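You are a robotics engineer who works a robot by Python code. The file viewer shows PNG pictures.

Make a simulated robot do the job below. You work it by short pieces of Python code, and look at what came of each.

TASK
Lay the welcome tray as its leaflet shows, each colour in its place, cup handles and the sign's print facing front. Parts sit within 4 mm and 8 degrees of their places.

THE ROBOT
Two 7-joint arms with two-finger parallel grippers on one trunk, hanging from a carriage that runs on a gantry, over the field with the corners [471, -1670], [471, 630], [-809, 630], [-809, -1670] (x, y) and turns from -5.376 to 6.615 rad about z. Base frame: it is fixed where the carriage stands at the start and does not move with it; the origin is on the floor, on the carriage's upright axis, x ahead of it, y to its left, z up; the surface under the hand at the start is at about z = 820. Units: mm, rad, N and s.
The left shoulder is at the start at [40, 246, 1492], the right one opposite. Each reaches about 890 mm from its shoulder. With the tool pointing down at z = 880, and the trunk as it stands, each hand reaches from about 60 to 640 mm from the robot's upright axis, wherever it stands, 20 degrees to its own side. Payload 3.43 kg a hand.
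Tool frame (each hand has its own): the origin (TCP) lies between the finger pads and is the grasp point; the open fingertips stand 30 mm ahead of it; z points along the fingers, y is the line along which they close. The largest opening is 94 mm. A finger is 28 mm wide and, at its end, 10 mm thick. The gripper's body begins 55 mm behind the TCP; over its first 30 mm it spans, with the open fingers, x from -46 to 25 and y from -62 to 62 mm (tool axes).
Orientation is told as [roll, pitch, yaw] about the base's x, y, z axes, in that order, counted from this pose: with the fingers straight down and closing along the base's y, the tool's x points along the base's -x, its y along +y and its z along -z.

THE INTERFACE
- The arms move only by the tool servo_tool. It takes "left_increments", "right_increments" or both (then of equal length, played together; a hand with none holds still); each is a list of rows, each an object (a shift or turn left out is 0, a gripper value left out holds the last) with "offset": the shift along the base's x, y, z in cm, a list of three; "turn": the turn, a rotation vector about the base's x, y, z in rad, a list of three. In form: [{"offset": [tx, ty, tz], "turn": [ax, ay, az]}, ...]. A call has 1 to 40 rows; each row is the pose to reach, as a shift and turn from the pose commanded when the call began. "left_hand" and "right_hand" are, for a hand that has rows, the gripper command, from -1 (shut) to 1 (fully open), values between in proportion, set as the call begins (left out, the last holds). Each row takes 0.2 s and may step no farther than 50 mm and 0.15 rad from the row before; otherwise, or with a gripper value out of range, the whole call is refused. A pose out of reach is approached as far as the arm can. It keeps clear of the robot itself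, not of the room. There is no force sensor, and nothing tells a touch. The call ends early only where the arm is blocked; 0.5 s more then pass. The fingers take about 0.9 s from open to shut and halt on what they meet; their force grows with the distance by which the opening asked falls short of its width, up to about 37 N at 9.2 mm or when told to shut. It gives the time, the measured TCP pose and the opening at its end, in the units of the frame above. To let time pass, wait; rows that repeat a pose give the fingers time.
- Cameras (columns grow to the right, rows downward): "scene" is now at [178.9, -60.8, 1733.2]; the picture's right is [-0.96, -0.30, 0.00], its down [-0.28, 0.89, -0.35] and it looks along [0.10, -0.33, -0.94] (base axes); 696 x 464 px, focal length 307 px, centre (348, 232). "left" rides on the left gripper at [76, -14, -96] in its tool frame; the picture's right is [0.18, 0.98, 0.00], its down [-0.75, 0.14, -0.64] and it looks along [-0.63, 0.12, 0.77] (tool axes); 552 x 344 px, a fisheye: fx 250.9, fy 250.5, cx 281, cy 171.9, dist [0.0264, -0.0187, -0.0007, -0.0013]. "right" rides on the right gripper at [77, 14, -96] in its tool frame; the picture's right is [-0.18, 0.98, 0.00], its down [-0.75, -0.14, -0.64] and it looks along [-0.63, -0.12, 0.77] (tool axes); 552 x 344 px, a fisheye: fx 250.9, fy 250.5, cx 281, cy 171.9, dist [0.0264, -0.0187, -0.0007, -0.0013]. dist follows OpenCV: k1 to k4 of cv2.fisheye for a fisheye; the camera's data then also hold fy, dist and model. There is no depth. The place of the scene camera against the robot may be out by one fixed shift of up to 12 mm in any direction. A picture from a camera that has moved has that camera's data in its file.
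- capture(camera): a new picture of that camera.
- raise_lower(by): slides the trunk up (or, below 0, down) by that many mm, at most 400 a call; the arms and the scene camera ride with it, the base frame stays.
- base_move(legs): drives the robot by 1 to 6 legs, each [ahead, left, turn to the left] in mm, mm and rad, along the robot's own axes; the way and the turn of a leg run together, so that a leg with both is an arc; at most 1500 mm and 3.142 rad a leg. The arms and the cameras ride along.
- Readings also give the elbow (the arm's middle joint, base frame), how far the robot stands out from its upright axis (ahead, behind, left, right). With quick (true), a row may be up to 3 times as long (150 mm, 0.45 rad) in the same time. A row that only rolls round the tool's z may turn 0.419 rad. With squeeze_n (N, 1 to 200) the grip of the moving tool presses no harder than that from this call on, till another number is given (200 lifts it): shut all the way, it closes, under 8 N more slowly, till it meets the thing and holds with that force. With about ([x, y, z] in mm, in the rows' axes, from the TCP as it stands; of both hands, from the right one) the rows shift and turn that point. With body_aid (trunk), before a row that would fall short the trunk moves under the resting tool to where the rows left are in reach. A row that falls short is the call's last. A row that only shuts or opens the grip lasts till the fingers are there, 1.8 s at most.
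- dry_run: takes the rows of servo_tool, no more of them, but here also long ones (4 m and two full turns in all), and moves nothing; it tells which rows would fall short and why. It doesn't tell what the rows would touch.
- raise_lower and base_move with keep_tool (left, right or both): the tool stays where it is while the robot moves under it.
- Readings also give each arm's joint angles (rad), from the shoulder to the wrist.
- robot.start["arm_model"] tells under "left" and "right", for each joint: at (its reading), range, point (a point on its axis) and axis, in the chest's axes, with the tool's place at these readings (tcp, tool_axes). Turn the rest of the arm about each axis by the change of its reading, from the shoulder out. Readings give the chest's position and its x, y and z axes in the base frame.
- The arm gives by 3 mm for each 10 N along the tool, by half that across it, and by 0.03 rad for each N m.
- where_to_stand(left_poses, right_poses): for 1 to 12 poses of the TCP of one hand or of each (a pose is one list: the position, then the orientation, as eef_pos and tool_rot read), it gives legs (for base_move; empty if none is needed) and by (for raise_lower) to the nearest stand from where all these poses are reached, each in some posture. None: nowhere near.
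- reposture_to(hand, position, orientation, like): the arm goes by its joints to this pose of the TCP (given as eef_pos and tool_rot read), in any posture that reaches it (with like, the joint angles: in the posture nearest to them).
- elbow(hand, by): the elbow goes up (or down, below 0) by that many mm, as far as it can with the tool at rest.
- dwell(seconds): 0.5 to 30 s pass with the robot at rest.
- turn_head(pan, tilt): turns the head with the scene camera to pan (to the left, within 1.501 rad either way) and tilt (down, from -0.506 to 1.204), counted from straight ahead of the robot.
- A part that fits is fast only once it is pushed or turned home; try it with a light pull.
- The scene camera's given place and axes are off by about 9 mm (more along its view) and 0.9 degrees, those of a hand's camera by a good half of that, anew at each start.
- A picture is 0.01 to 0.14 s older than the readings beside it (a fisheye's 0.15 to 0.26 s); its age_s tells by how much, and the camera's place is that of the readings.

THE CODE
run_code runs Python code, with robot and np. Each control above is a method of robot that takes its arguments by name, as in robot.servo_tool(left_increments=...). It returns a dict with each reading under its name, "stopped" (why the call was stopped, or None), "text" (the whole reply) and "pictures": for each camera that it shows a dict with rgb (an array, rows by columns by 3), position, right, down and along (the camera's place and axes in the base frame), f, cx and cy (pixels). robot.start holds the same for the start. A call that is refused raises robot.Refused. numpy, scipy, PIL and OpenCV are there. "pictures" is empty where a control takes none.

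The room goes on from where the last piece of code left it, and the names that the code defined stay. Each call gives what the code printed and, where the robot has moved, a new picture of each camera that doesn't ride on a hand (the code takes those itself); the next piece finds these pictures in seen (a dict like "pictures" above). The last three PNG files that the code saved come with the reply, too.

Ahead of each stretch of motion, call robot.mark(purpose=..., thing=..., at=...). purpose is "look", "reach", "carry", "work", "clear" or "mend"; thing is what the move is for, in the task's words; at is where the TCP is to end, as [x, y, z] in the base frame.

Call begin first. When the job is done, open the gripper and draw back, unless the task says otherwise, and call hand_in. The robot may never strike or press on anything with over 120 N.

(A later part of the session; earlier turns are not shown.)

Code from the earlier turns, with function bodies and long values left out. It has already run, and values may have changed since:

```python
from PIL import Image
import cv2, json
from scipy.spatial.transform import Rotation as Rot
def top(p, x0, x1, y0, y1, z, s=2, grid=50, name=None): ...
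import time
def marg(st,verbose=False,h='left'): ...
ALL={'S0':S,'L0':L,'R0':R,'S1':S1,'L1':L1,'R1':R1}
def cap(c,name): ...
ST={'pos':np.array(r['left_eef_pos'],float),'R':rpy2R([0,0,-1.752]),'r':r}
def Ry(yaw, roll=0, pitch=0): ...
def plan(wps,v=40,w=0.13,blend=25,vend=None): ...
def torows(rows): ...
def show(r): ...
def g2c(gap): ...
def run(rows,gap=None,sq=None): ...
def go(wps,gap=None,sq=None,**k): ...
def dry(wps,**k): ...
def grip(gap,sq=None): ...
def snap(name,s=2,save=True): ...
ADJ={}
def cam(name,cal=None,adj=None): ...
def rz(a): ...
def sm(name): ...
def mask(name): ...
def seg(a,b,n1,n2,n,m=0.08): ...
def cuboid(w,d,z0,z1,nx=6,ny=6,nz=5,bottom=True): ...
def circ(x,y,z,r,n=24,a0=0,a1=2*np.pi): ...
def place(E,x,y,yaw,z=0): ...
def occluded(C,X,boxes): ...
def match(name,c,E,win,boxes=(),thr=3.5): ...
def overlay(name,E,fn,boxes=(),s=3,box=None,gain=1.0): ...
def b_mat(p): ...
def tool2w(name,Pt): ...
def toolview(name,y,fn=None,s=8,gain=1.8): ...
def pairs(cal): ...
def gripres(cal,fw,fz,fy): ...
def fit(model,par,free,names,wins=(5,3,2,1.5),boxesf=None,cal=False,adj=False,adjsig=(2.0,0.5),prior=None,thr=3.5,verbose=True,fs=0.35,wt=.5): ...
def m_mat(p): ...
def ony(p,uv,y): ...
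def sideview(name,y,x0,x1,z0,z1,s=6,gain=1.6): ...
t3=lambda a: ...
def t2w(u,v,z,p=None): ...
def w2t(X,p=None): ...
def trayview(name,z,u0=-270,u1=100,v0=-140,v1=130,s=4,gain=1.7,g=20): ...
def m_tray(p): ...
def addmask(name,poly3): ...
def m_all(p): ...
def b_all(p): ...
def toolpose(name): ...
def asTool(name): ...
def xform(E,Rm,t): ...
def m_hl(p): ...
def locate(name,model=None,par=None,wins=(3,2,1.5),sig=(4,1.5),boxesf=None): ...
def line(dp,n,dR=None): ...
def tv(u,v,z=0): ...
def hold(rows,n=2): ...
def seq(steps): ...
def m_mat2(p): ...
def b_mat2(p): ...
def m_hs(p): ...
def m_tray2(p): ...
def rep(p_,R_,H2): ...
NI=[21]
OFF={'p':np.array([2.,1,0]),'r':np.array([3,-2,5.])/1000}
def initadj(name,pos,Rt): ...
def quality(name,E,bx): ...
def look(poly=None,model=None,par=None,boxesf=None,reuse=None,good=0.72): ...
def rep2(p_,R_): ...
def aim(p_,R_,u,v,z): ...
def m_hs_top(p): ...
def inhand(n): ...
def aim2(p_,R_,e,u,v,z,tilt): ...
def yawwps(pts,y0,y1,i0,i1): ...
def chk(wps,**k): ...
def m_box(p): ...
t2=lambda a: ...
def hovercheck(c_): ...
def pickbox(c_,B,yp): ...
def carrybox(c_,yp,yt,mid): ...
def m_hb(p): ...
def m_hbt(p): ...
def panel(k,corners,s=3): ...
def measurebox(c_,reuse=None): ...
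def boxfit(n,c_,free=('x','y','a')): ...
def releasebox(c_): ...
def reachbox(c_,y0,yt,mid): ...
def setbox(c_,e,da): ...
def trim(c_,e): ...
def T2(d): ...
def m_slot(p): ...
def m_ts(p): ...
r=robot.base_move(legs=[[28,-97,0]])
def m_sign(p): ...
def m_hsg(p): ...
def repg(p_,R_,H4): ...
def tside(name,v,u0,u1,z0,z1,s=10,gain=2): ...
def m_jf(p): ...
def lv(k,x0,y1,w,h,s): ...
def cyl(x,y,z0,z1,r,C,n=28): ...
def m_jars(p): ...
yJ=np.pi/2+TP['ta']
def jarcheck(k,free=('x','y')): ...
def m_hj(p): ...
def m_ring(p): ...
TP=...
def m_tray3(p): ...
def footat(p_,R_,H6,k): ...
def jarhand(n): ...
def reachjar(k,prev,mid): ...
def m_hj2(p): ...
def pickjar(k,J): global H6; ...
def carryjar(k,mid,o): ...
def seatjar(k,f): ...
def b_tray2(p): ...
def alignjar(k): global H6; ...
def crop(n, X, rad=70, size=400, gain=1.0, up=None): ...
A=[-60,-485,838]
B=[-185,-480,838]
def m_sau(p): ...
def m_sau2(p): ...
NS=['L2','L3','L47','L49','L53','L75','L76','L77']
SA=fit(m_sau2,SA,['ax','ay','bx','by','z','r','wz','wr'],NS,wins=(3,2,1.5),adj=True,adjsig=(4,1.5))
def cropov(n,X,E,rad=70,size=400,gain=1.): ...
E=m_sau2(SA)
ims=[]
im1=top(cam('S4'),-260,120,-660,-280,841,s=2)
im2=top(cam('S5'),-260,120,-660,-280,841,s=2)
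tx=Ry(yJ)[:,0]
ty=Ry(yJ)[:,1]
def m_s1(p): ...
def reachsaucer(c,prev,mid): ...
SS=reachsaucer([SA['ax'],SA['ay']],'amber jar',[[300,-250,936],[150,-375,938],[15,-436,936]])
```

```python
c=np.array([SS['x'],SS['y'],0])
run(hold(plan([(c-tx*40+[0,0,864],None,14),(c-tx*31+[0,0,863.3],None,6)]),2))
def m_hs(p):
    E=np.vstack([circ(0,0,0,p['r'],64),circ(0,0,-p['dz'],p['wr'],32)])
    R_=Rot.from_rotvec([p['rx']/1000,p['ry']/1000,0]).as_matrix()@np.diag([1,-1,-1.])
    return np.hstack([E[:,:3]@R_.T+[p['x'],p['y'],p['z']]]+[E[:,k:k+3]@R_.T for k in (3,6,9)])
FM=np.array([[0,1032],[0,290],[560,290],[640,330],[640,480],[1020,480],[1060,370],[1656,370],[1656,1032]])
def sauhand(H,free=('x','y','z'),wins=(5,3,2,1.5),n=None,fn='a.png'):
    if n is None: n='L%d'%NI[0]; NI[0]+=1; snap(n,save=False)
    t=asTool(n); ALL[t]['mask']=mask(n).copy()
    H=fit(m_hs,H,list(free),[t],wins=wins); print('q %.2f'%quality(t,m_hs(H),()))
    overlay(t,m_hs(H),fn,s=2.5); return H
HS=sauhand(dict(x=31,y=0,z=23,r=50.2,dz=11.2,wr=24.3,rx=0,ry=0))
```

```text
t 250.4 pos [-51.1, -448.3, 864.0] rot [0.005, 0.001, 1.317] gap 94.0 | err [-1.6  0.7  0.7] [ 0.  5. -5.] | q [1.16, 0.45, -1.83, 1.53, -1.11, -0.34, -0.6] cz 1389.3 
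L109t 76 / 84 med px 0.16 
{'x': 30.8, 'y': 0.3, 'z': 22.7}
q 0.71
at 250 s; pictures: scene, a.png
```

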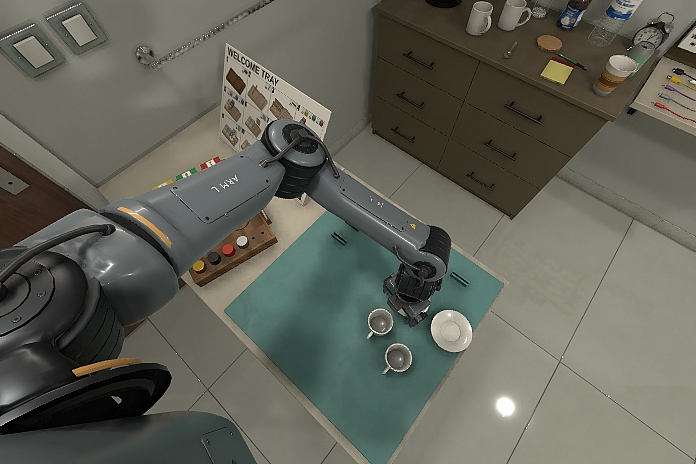

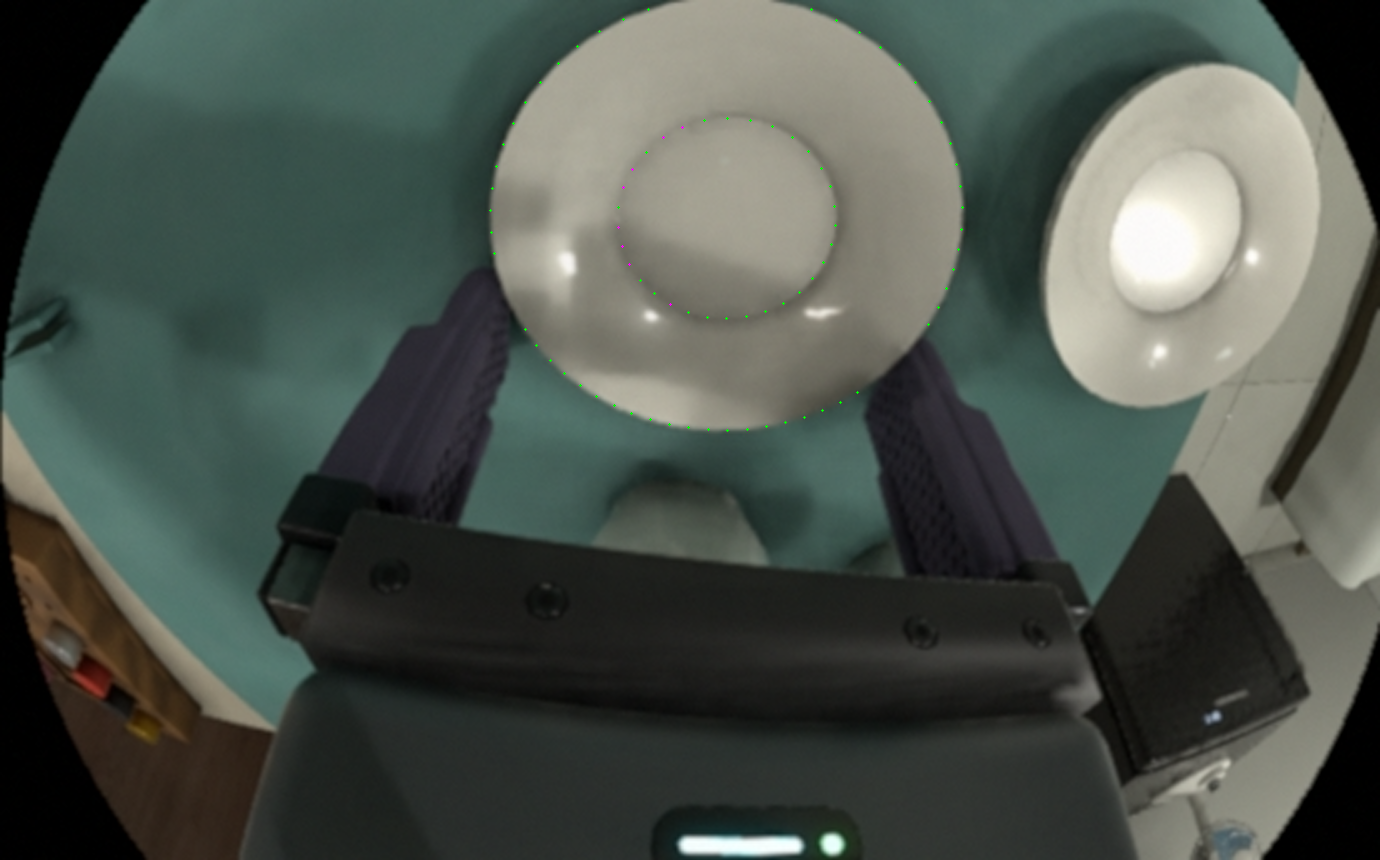

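```python
grip(0,sq=14)
HS1=sauhand(HS,free=('x','y','z','rx','ry'),wins=(4,3,2,1.5))
time.sleep(1.0)
r=robot.capture(camera='left'); print(r['left_finger_gap'], r.get('time'))
HS2=sauhand(HS1,free=('x','y','z','rx','ry'),wins=(2,1.5))
```

```text
t 251.5 pos [-51.0, -448.4, 864.0] rot [0.005, 0.001, 1.319] gap 90.9 | err [-1.5  0.6  0.7] [ 0.  5. -3.] | q [1.16, 0.45, -1.83, 1.53, -1.11, -0.34, -0.6] cz 1389.3 
L110t 76 / 84 med px 0.14 
{'x': 30.7, 'y': 0.4, 'z': 22.6, 'rx': 7.0, 'ry': 4.9}
q 0.74
Traceback (most recent call last):
  File "code125", line 4, in <module>
    r=robot.capture(camera='left'); print(r['left_finger_gap'], r.get('time'))
                                          ~^^^^^^^^^^^^^^^^^^^
KeyError: 'left_finger_gap'
at 252 s; pictures: scene, a.png
```

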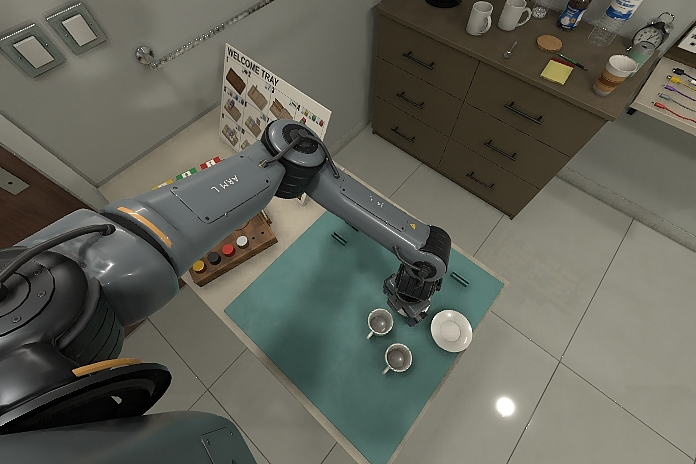

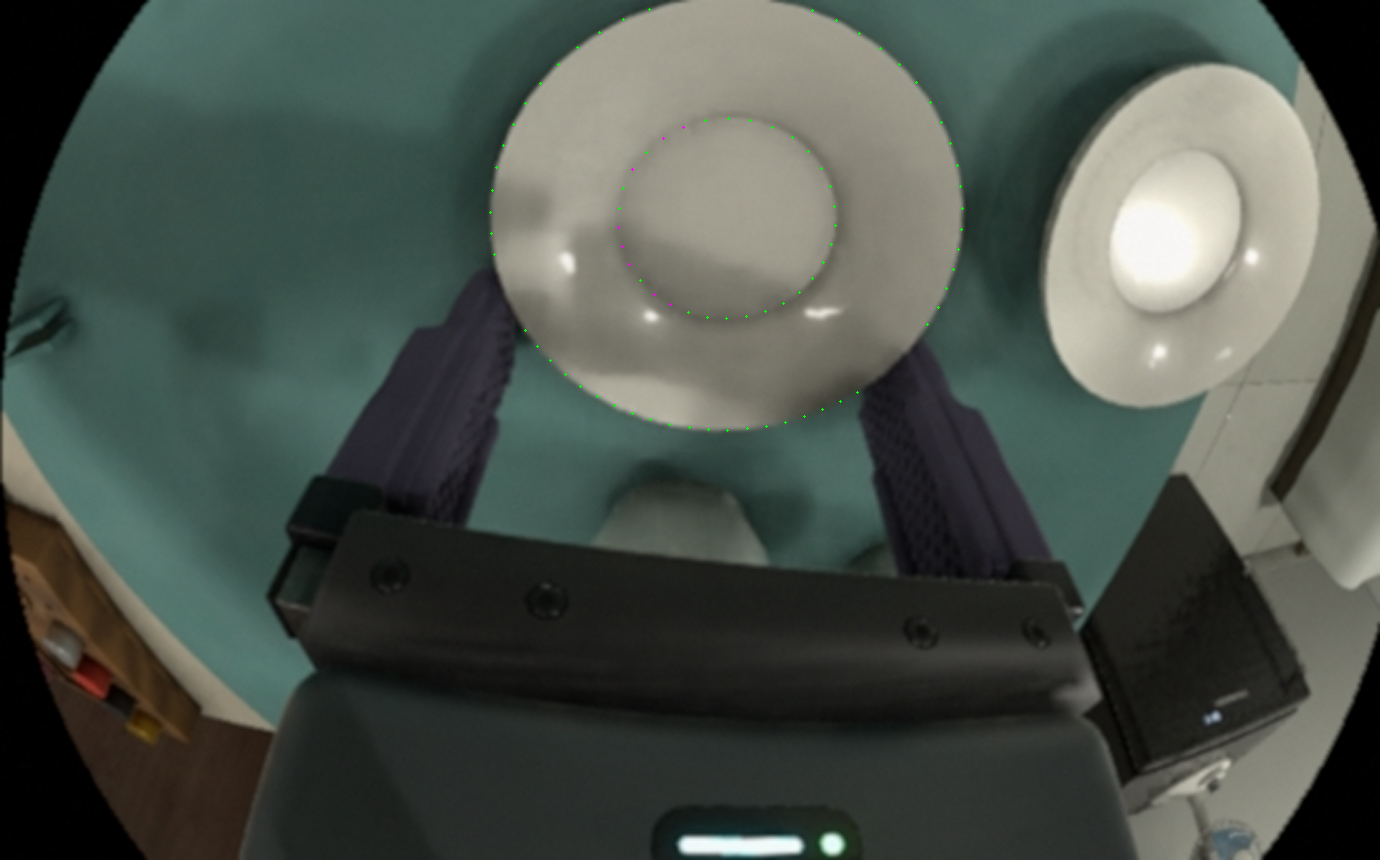

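```python
robot.mark(purpose="carry",thing="saucer",at=(t2w(-141.1,-56,885)-tx*30.7).round().tolist())
run(hold(seq([([0,0,3],1),([0,0,9],2)]),3))
HS2=sauhand(HS1,free=('x','y','z','rx','ry'),wins=(6,4,3,2,1.5))
```

```text
t 253.7 pos [-52.3, -448.0, 876.1] rot [0.0, -0.002, 1.317] gap 90.9 | err [-2.8  1.   0.8] [ 2. -0. -5.] | q [1.18, 0.46, -1.82, 1.56, -1.14, -0.34, -0.58] cz 1389.3 
L111t 76 / 84 med px 0.14 
{'x': 30.7, 'y': 0.4, 'z': 22.7, 'rx': 7.4, 'ry': 3.2}
q 0.75
at 254 s; pictures: scene, a.png
```

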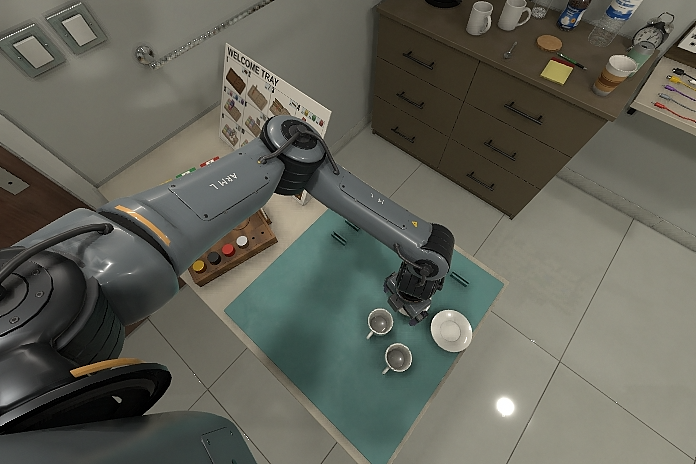

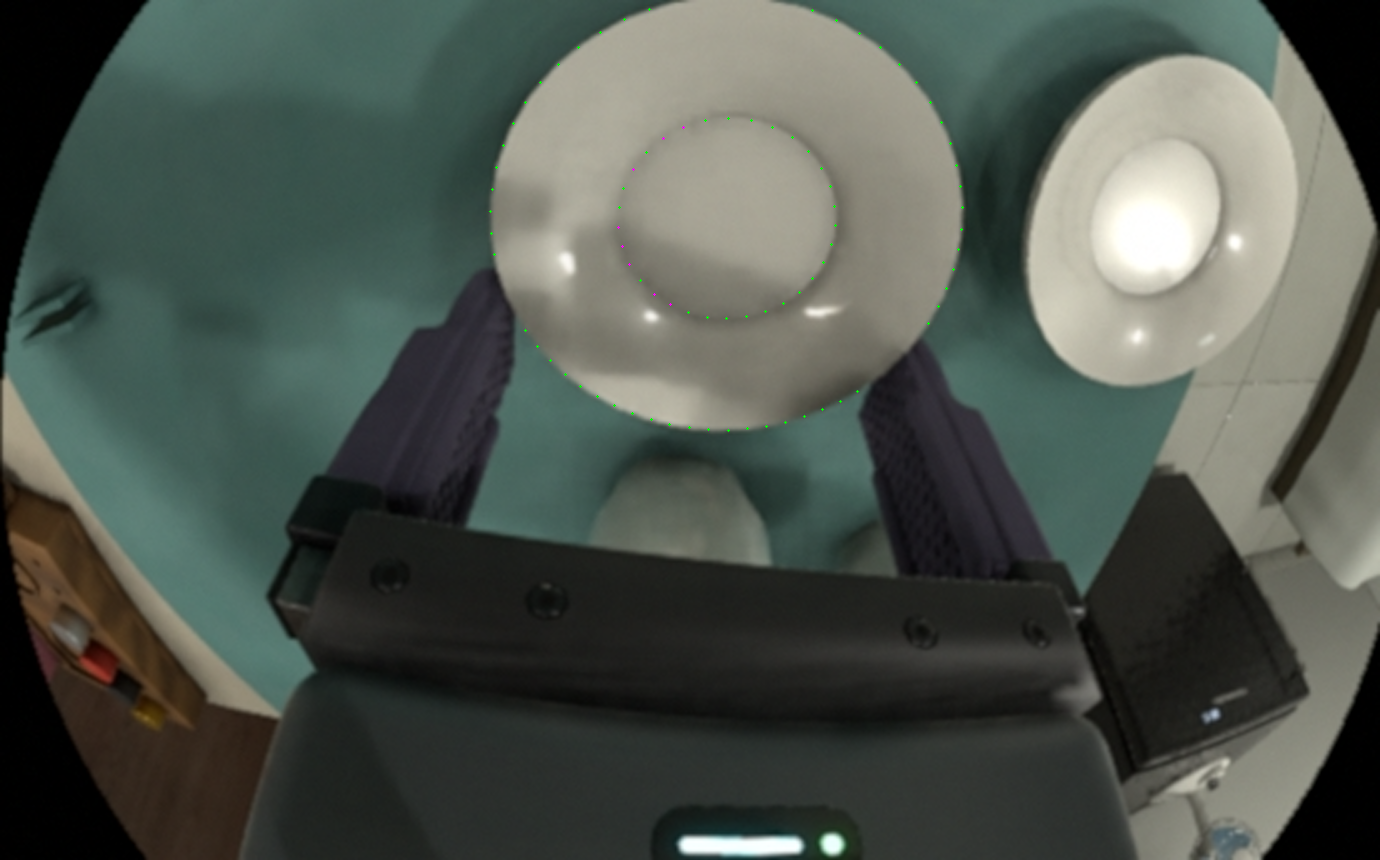

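```python
print(TP)
RING={'back':(-141.1,-56.),'front':(-141.1,56.)}
def carrysaucer(k,H,mid,o):
    tg=t2w(*RING[k],0)-o*[1,1,0]-Ry(yJ)@[H['x'],H['y'],0]
    wp=[(m,Ry(yJ),s) for m,s in mid]+[(tg+tv(-110,6,926),Ry(yJ),38),(tg+tv(-8,1,923),Ry(yJ),30),(tg+[0,0,896],Ry(yJ),15)]
    assert chk(wp); run(hold(plan(wp),2)); OFF['p']=o.copy(); OFF['r']=np.array([0,0,.003])
carrysaucer('back',HS2,[([-42,-449,903],18),([40,-440,925],32)],np.array([-1.5,-.8,0]))
HS3=sauhand(HS2,free=('x','y','z','rx','ry'),wins=(6,4,3,2,1.5))
```

```text
{'tx': np.float64(605.2242223875818), 'ty': np.float64(-317.59135426157786), 'ta': np.float64(-0.24899548677945108), 'zt': np.float64(851.5090257895775), 'cw': np.float64(79.01955193228305), 'cd': np.float64(112.24593268884469), 'wt': np.float64(8.152131447855984), 'ur': np.float64(-253.32102775209577), 'uh': np.float64(-221.0758210279685), 'vh': np.float64(-35.88207356508774), 'dv': np.float64(41.9915960823359), 'rh': np.float64(15.023656731616006), 'vs1': np.float64(-94.72601609485125), 'vs2': np.float64(-65.80876606696437), 'rs': np.float64(3.262088246999664), 'zh': np.float64(851.7625634180162), 'uring': np.float64(-141.1239639309245), 'vring': np.float64(55.971047612296), 'ri': np.float64(30.759096961630107), 'zr': np.float64(850.1011023954912), 'zf': np.float64(825.8444501813669), 'ub': np.float64(-197.00419190484828), 'lu': np.float64(0.3152344019983588), 'lv': np.float64(0.2653152167249992), 'lz': np.float64(872.0868464181789), 'la': np.float64(0.001082555034011551), 'su': np.float64(-143.5282533040681), 'sv': np.float64(-126.16782633024502), 'sz': np.float64(851.3894372189818), 'sw': np.float64(91.92425824811838), 'sd': np.float64(6.153602750320323), 'sa': 2.3, 'jf': 834, 'r1': np.float64(28.683126778053033), 'r2': np.float64(32.776228665019666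)}
t 258.7 pos [461.9, -305.8, 895.3] rot [0.0, -0.002, 1.317] gap 90.9 | err [-2.2  0.8 -0.7] [ 2. -0. -5.] | q [1.04, 1.72, -1.94, 1.73, -0.67, -0.05, -1.67] cz 1386.5 
L112t 78 / 84 med px 0.13 
{'x': 30.7, 'y': 0.4, 'z': 22.4, 'rx': 11.0, 'ry': 6.1}
q 0.76
at 259 s; pictures: scene, a.png
```

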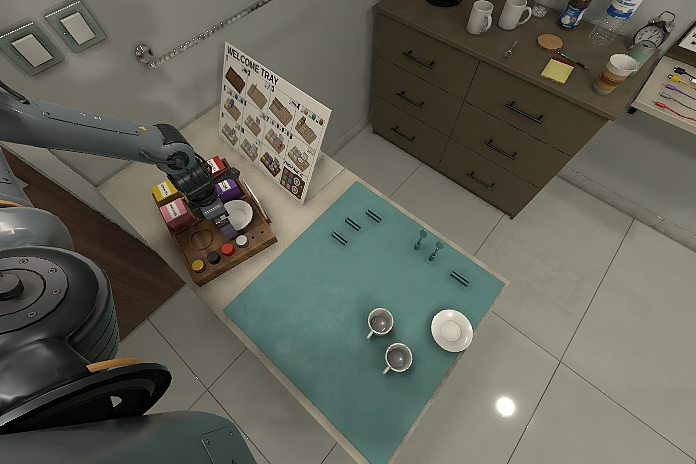

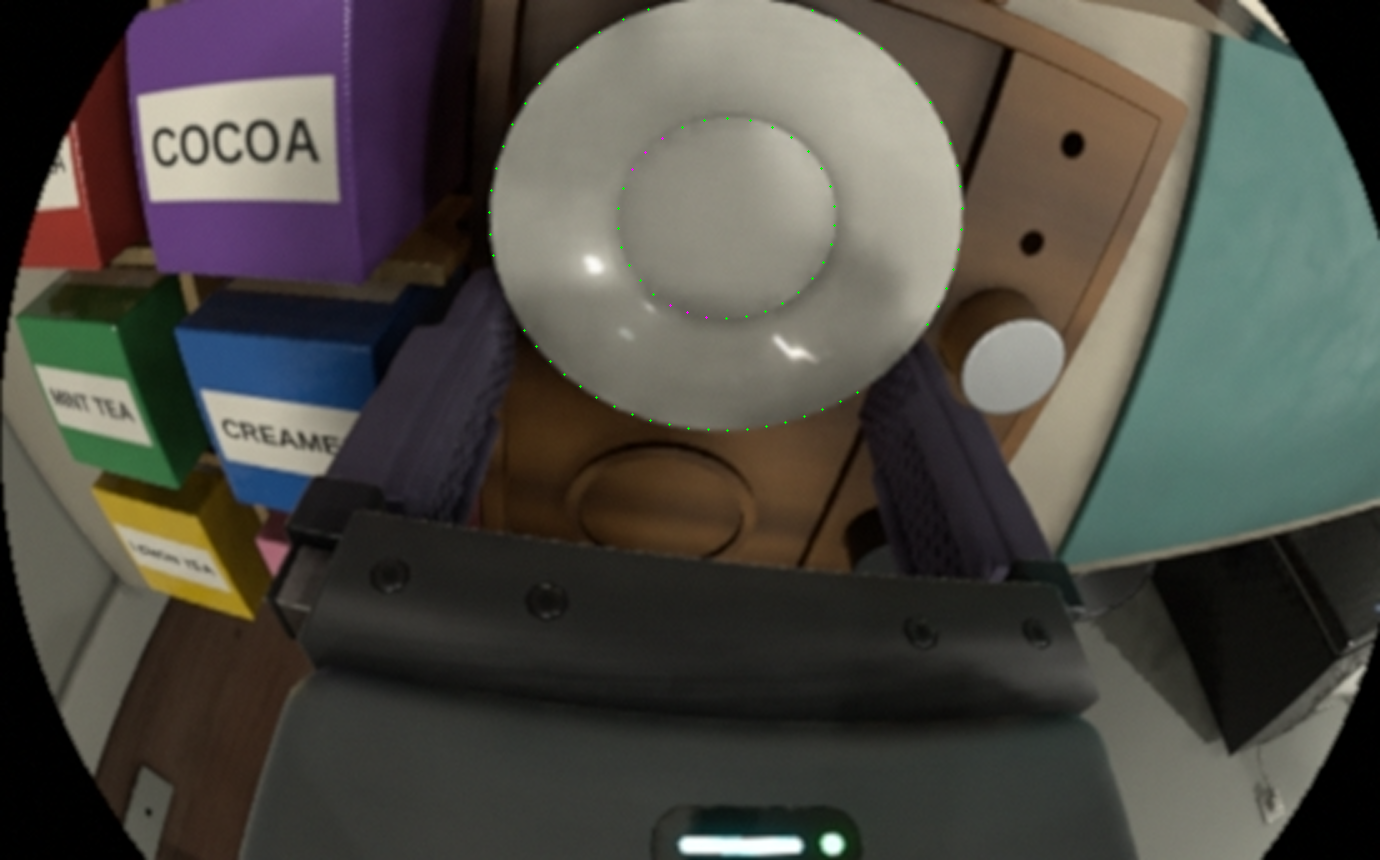

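```python
HELDS=(np.array([[480,260],[480,160],[540,40],[600,-5],[860,-5],[930,70],[972,180],[965,290],[935,345],[1005,420],[1070,570],[1380,600],[1380,860],[0,860],[0,640],[280,560],[320,470],[400,320]])*1.2).astype(int)
n,p_,R_=look(HELDS,m_tray3,reuse='L112',good=.7)
def sauat(p_,R_,H,k):
    c=p_+R_@[H['x'],H['y'],H['z']]; uv=w2t(c[None])[0]; print('rim centre uv',uv[:2].round(1),'z %.1f foot %.1f'%(c[2],c[2]-15.1),'off',(uv[:2]-RING[k]).round(1)); return np.r_[uv[:2],c[2]]
g=sauat(p_,R_,HS3,'back')
overlay(n,m_tray3(TP),'b.png',b_tray2(TP),s=2.5,gain=1.5)
```

```text
L112 q 0.87 tool [ 463.4 -307.3  896.1] rp [-2.5 -3.5] yaw 1.3187 | -cmd [-0.7 -0.6  0.1] [ 2.8 -3.3 -3.1]
rim centre uv [-140.4  -55.5] z 873.5 foot 858.4 off [0.7 0.5]
at 259 s; pictures: b.png
```

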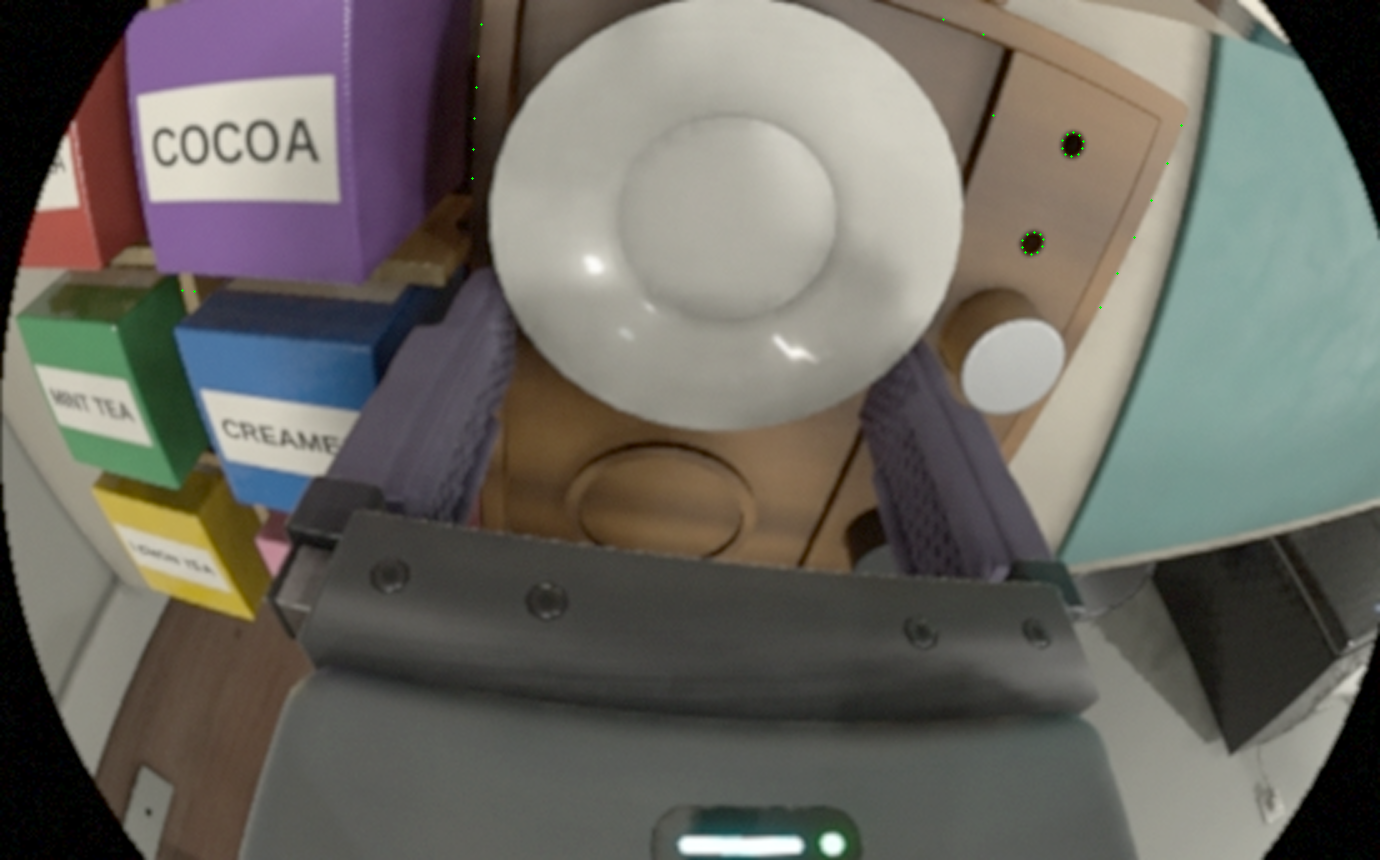

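```python
run(hold(seq([(tv(-.5,-.4,-7),2),([0,0,-4.2],2)]),2))
n,p_,R_=look(HELDS,m_tray3,good=.7)
HS4=sauhand(HS3,free=('x','y','z','rx','ry'),wins=(4,3,2,1.5),n=n)
g=sauat(p_,R_,HS4,'back')
```

```text
t 260.9 pos [461.5, -306.2, 886.0] rot [0.006, 0.003, 1.319] gap 90.9 | err [-2.1  0.7  1.2] [-1.  7. -3.] | q [1.02, 1.7, -1.96, 1.71, -0.64, -0.04, -1.67] cz 1386.5 
L113 q 0.80 tool [ 463.4 -308.4  885.9] rp [1.8 1.2] yaw 1.3172 | -cmd [-0.1 -1.5  1.1] [-0.8  2.  -4.6]
{'x': 30.7, 'y': 0.4, 'z': 22.4, 'rx': 11.0, 'ry': 6.1}
q 0.00
rim centre uv [-140.2  -56.7] z 863.5 foot 848.4 off [ 0.9 -0.7]
at 261 s; pictures: scene, a.png
```

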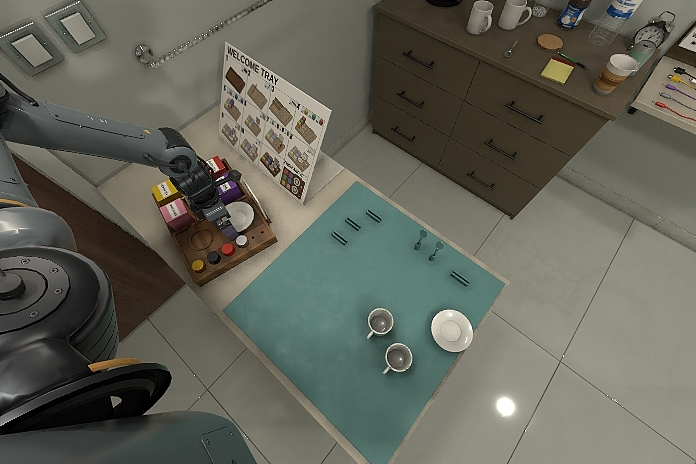

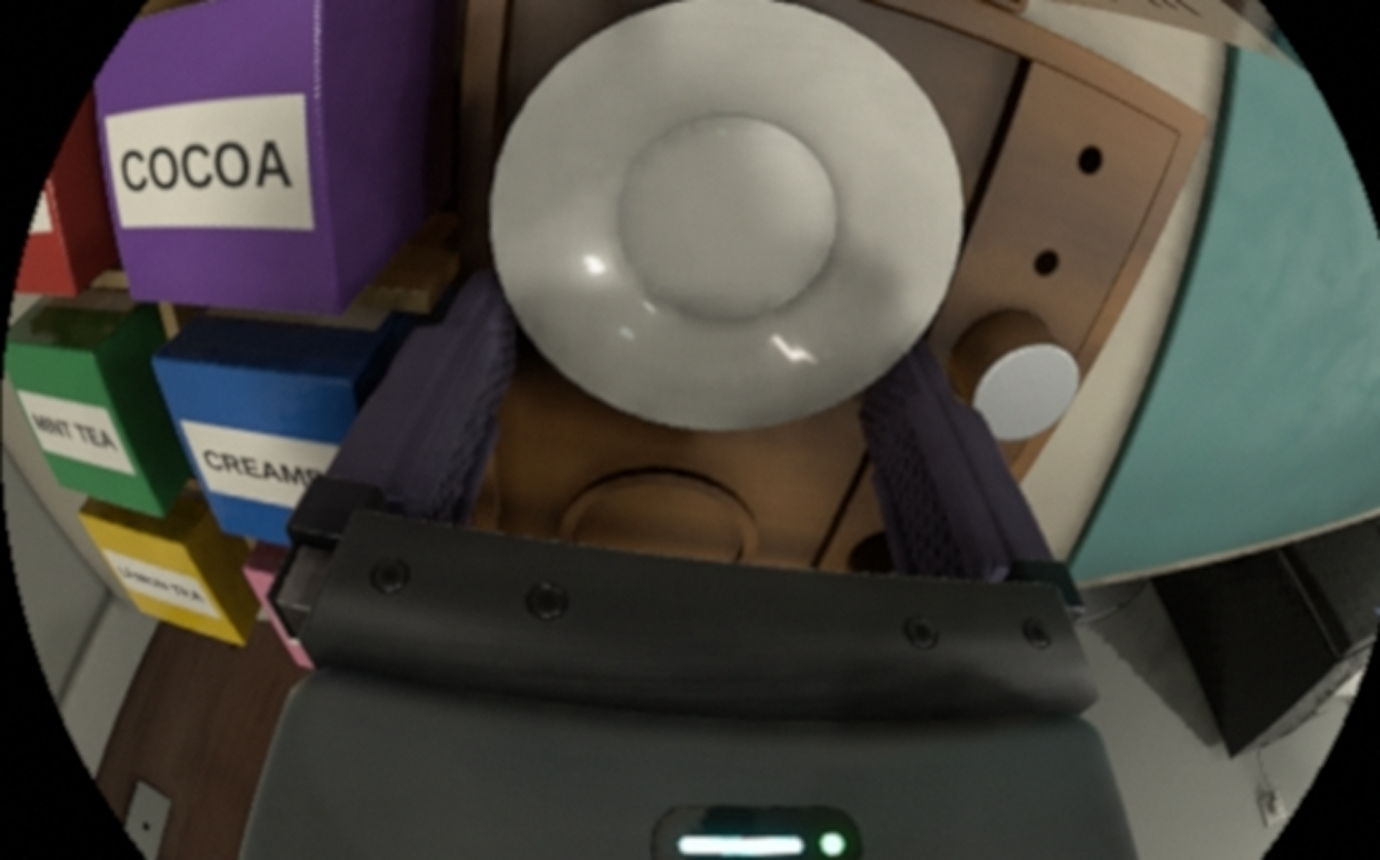

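```python
SM=ALL['L110t']['mask'].copy()
def sauhand(H,free=('x','y','z','rx','ry'),wins=(4,3,2,1.5),n=None,fn='a.png'):
    if n is None: n='L%d'%NI[0]; NI[0]+=1; snap(n,save=False)
    t=asTool(n); ALL[t]['mask']=SM.copy()
    H=fit(m_hs,H,list(free),[t],wins=wins); print('q %.2f'%quality(t,m_hs(H),()))
    if fn: overlay(t,m_hs(H),fn,s=2.5)
    return H
HS4=sauhand(HS3,n='L113',fn=None)
```

```text
L113t 77 / 84 med px 0.11 
{'x': 30.7, 'y': 0.4, 'z': 22.4, 'rx': 11.1, 'ry': 7.0}
q 0.75
at 261 s; pictures: none, as the robot has not moved
```

```python
run(hold(seq([(tv(-.4,0,-2.0),1)]),2))
n,p_,R_=look(HELDS,m_tray3,good=.7)
HS5=sauhand(HS4,n=n,fn=None)
g=sauat(p_,R_,HS5,'back')
```

```text
t 261.6 pos [461.5, -306.1, 885.7] rot [-0.001, 0.001, 1.315] gap 90.9 | err [-1.7  0.7  2.9] [-1. -1. -7.] | q [1.02, 1.7, -1.96, 1.71, -0.63, -0.05, -1.67] cz 1386.6 
L114 q 0.80 tool [ 463.2 -308.3  886. ] rp [-2.6  1.9] yaw 1.3171 | -cmd [-0.  -1.5  3.2] [-2.5 -2.  -4.7]
L114t 77 / 84 med px 0.12 
{'x': 30.7, 'y': 0.4, 'z': 22.5, 'rx': 9.8, 'ry': 3.8}
q 0.76
rim centre uv [-140.4  -56.8] z 863.6 foot 848.5 off [ 0.7 -0.8]
at 262 s; pictures: scene
```

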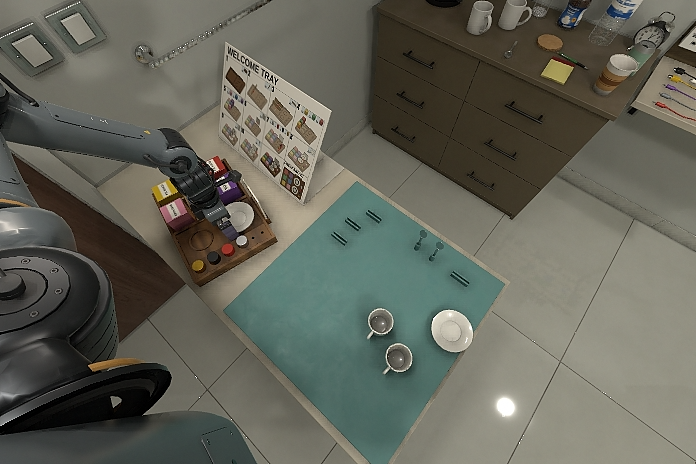

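```python
def leavesaucer(k,H):
    p0=ST['pos'].copy()
    robot.mark(purpose="clear",thing="saucer",at=(p0-tx*9+[0,0,42]).round().tolist())
    run([(p0+[0,0,2],ST['R'])]*4,gap=94)
    n,p_,R_=look(HELDS,m_tray3,good=.7); H=sauhand(H,n=n,fn=None); return sauat(p_,R_,H,k)
g=leavesaucer('back',HS5)
def reachsaucer2(c,mid):
    p0=ST['pos'].copy(); X=np.r_[c,0]-tx*43
    wp=[(p0-tx*7+[0,0,8],None,8),(p0-tx*9+[0,0,44],None,22)]+[(m,Ry(yJ),43) for m in mid]+[(X+[6,0,918],Ry(yJ),35),(X+[0,0,882],Ry(yJ),20)]
    assert chk(wp+[(X+[0,0,864],None),(X+tx*11+[0,0,864],None),(X+[0,0,930],None)])
    robot.mark(purpose="reach",thing="saucer",at=(X+tx*12+[0,0,864]).round().tolist())
    run(hold(plan(wp),2))
    n='L%d'%NI[0]; NI[0]+=1; snap(n,save=False); initadj(n,ST['pos'],ST['R'])
    S=dict(x=c[0],y=c[1],z=840.8,r=50.2,dz=11.2,wr=24.3)
    S=fit(m_s1,S,['x','y'],[n],wins=(8,5,3,2)); S=fit(m_s1,S,['x','y','z'],[n],wins=(2,1.5)); print('q',quality(n,m_s1(S),()))
    overlay(n,m_s1(S),'a.png',s=2.5); return S
if abs(g[0]+141.1)<2.5 and abs(g[1]+56)<2.5:
    SS=reachsaucer2([SA['bx']+2.5,SA['by']+1],[[350,-300,934],[130,-400,936],[-90,-438,934]])
```

```text
t 262.5 pos [461.4, -306.0, 885.7] rot [-0.001, 0.003, 1.315] gap 93.8 | err [-1.8  0.8  0.9] [-3. -0. -7.] | q [1.02, 1.7, -1.96, 1.71, -0.63, -0.05, -1.67] cz 1386.5 
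L115 q 0.83 tool [ 463.3 -308.1  885.7] rp [-3.8  1.5] yaw 1.3163 | -cmd [ 0.1 -1.3  0.9] [-2.4 -3.3 -5.5]
L115t 81 / 84 med px 0.13 
{'x': 31.0, 'y': 0.3, 'z': 22.2, 'rx': 7.3, 'ry': 2.9}
q 0.73
rim centre uv [-140.3  -56.8] z 863.5 foot 848.4 off [ 0.8 -0.8]
t 267.6 pos [-172.8, -435.7, 882.0] rot [-0.001, 0.001, 1.315] gap 93.9 | err [-2.7  1.   0. ] [-1. -1. -7.] | q [1.21, 0.12, -1.85, 1.32, -1.17, -0.27, -0.45] cz 1390.7 
L116 74 / 82 med px 0.14 [ 2.5 -2.7  7.9  3.6  0.  -1.3]
{'x': -179.6, 'y': -477.6}
L116 70 / 82 med px 0.13 [ 2.5 -2.7  7.9  3.6  0.  -1.3]
{'x': -179.6, 'y': -477.6, 'z': 840.8}
q 0.70736806150868
at 268 s; pictures: scene, a.png
```

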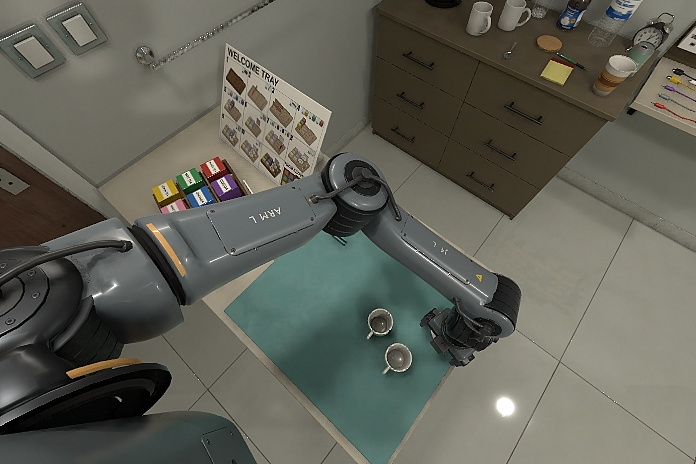

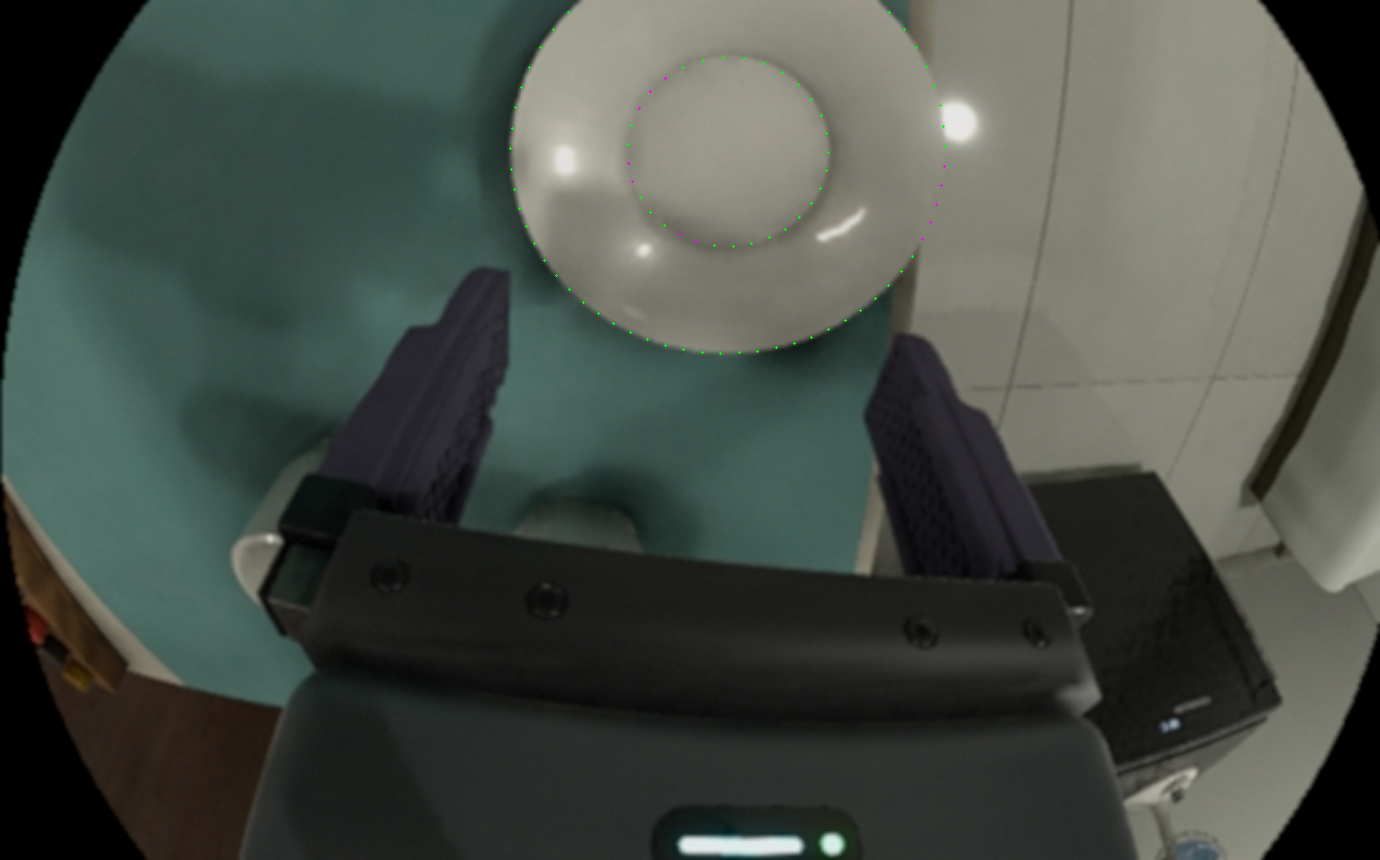

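```python
c=np.array([SS['x'],SS['y'],0])
run(hold(plan([(c-tx*40+[0,0,864],None,14),(c-tx*31+[0,0,863.5],None,6)]),1))
grip(0,sq=14)
HS1=sauhand(HS1,wins=(5,3,2,1.5))
```

```text
t 268.9 pos [-173.8, -447.2, 863.8] rot [-0.001, 0.001, 1.315] gap 93.9 | err [-1.8  0.3  0.3] [-1. -1. -7.] | q [1.19, 0.09, -1.87, 1.22, -1.13, -0.25, -0.51] cz 1390.7 
t 270.8 pos [-173.9, -447.4, 863.7] rot [0.0, 0.002, 1.322] gap 84.6 | err [-1.9  0.1  0.2] [-2.  0.  0.] | q [1.19, 0.09, -1.87, 1.22, -1.13, -0.25, -0.5] cz 1390.7 
L117t 51 / 78 med px 0.25 
{'x': 37.2, 'y': 0.3, 'z': 22.2, 'rx': 1.6, 'ry': -110.8}
q 0.43
at 271 s; pictures: scene, a.png
```

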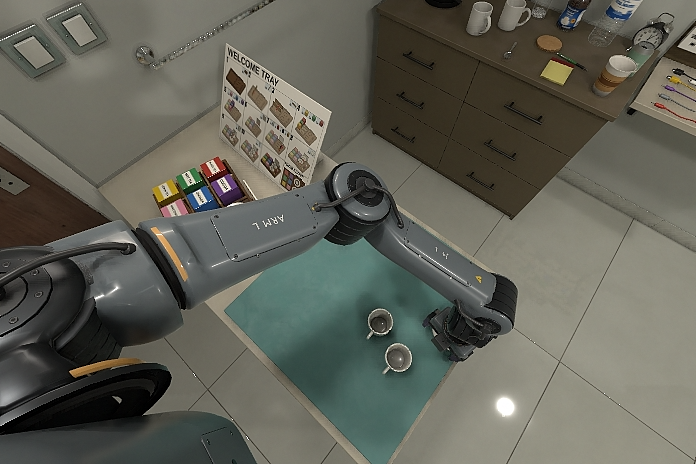

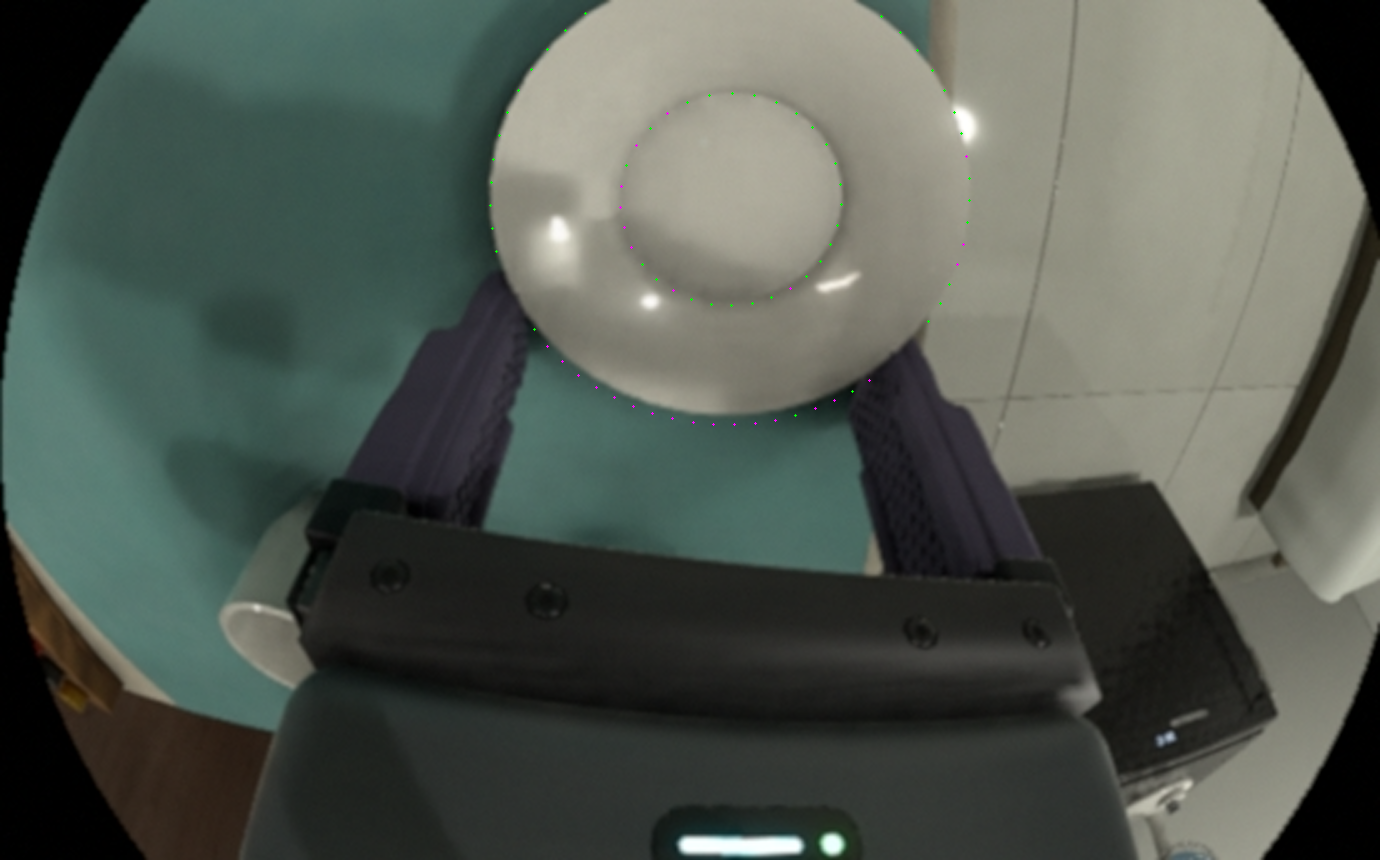

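```python
H0=dict(x=37.2,y=0.3,z=22.5,r=50.2,dz=11.2,wr=24.3,rx=5,ry=0)
Ha=sauhand(H0,free=('x','y'),wins=(6,4,3,2),n='L117',fn=None); Ha=sauhand(Ha,wins=(2,1.5),n='L117',fn=None)
Hb=sauhand(Ha,free=('x','y'),wins=(8,6,4,3,2),fn=None); Hb=sauhand(Hb,wins=(2,1.5),n='L%d'%(NI[0]-1))
print(ALL['L118']['r'])
```

```text
L117t 71 / 80 med px 0.17 
{'x': 36.1, 'y': 0.1}
q 0.68
L117t 68 / 80 med px 0.16 
{'x': 36.2, 'y': 0.1, 'z': 22.6, 'rx': 3.6, 'ry': -6.6}
q 0.69
L118t 74 / 80 med px 0.16 
{'x': 36.2, 'y': 0.1}
q 0.70
L118t 69 / 80 med px 0.16 
{'x': 36.2, 'y': 0.1, 'z': 22.6, 'rx': 4.0, 'ry': -5.8}
q 0.70
{'stopped': None, 'taken': ''}
at 271 s; pictures: a.png
```

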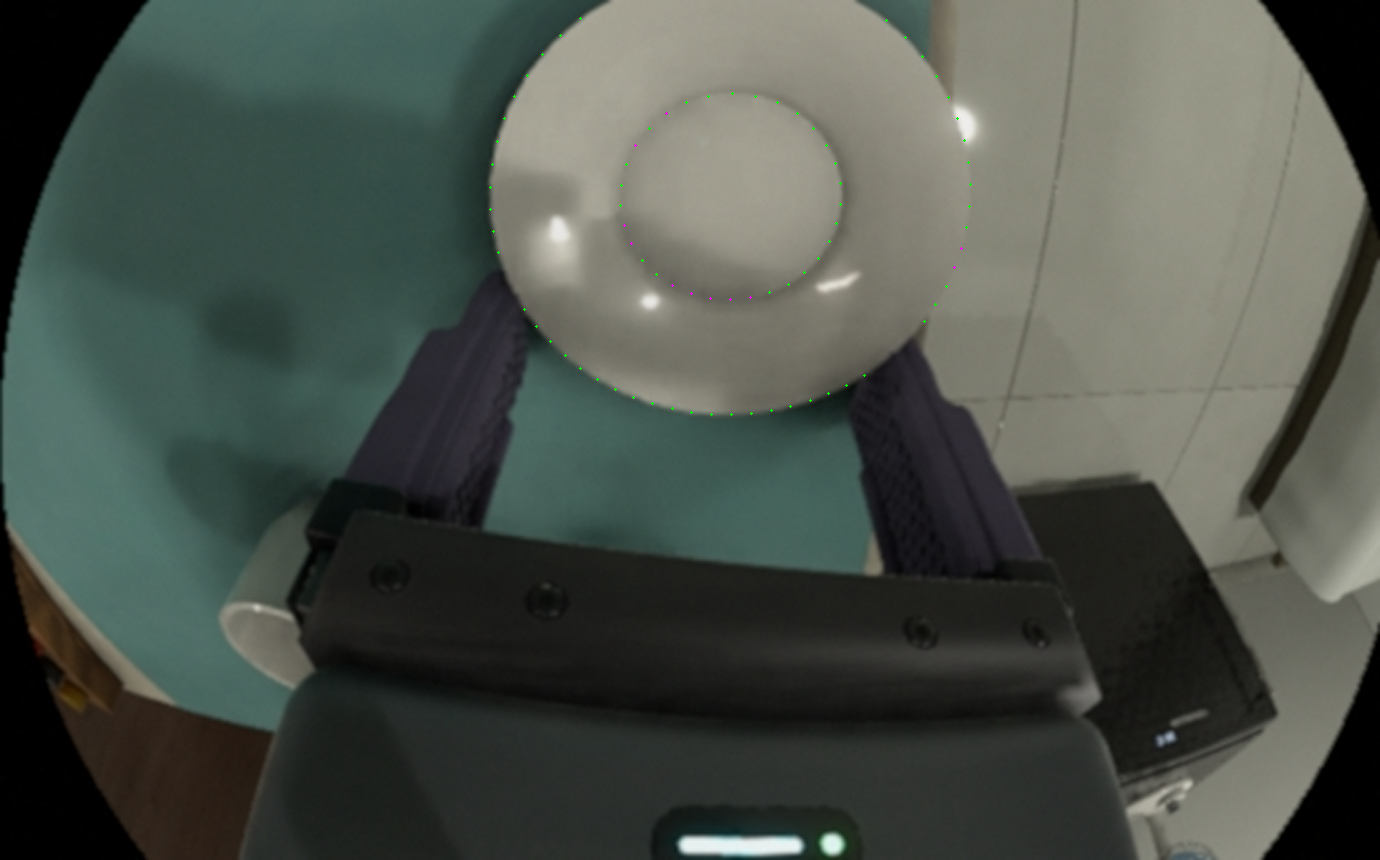

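```python
p0=ST['pos'].copy(); p1=p0+tx*7.8
robot.mark(purpose="mend",thing="saucer",at=p1.round().tolist())
run([(p0,ST['R'])]*2+hold(seq([(tx*7.8,3)]),2),gap=94)
Hc=sauhand(dict(H0,x=29),free=('x','y'),wins=(6,4,3,2),fn=None)
grip(0,sq=14)
Hd=sauhand(Hc,free=('x','y'),wins=(8,6,4,3,2),fn=None); Hd=sauhand(Hd,wins=(2,1.5),n='L%d'%(NI[0]-1))
```

```text
t 272.8 pos [-176.7, -454.7, 865.0] rot [0.0, 0.002, 1.322] gap 94.0 | err [-2.8  0.4  1.5] [-2.  0.  0.] | q [1.19, 0.08, -1.87, 1.18, -1.13, -0.23, -0.52] cz 1390.7 
L119t 76 / 84 med px 0.19 
{'x': 29.0, 'y': 0.7}
q 0.70
t 274.1 pos [-176.6, -454.5, 864.9] rot [0.0, 0.002, 1.322] gap 90.6 | err [-2.7  0.6  1.4] [-2.  0.  0.] | q [1.19, 0.08, -1.87, 1.18, -1.13, -0.24, -0.52] cz 1390.7 
L120t 70 / 82 med px 0.20 
{'x': 29.9, 'y': 0.1}
q 0.64
L120t 69 / 82 med px 0.13 
{'x': 29.9, 'y': 0.1, 'z': 22.2, 'rx': 5.3, 'ry': -0.2}
q 0.69
at 274 s; pictures: scene, a.png
```

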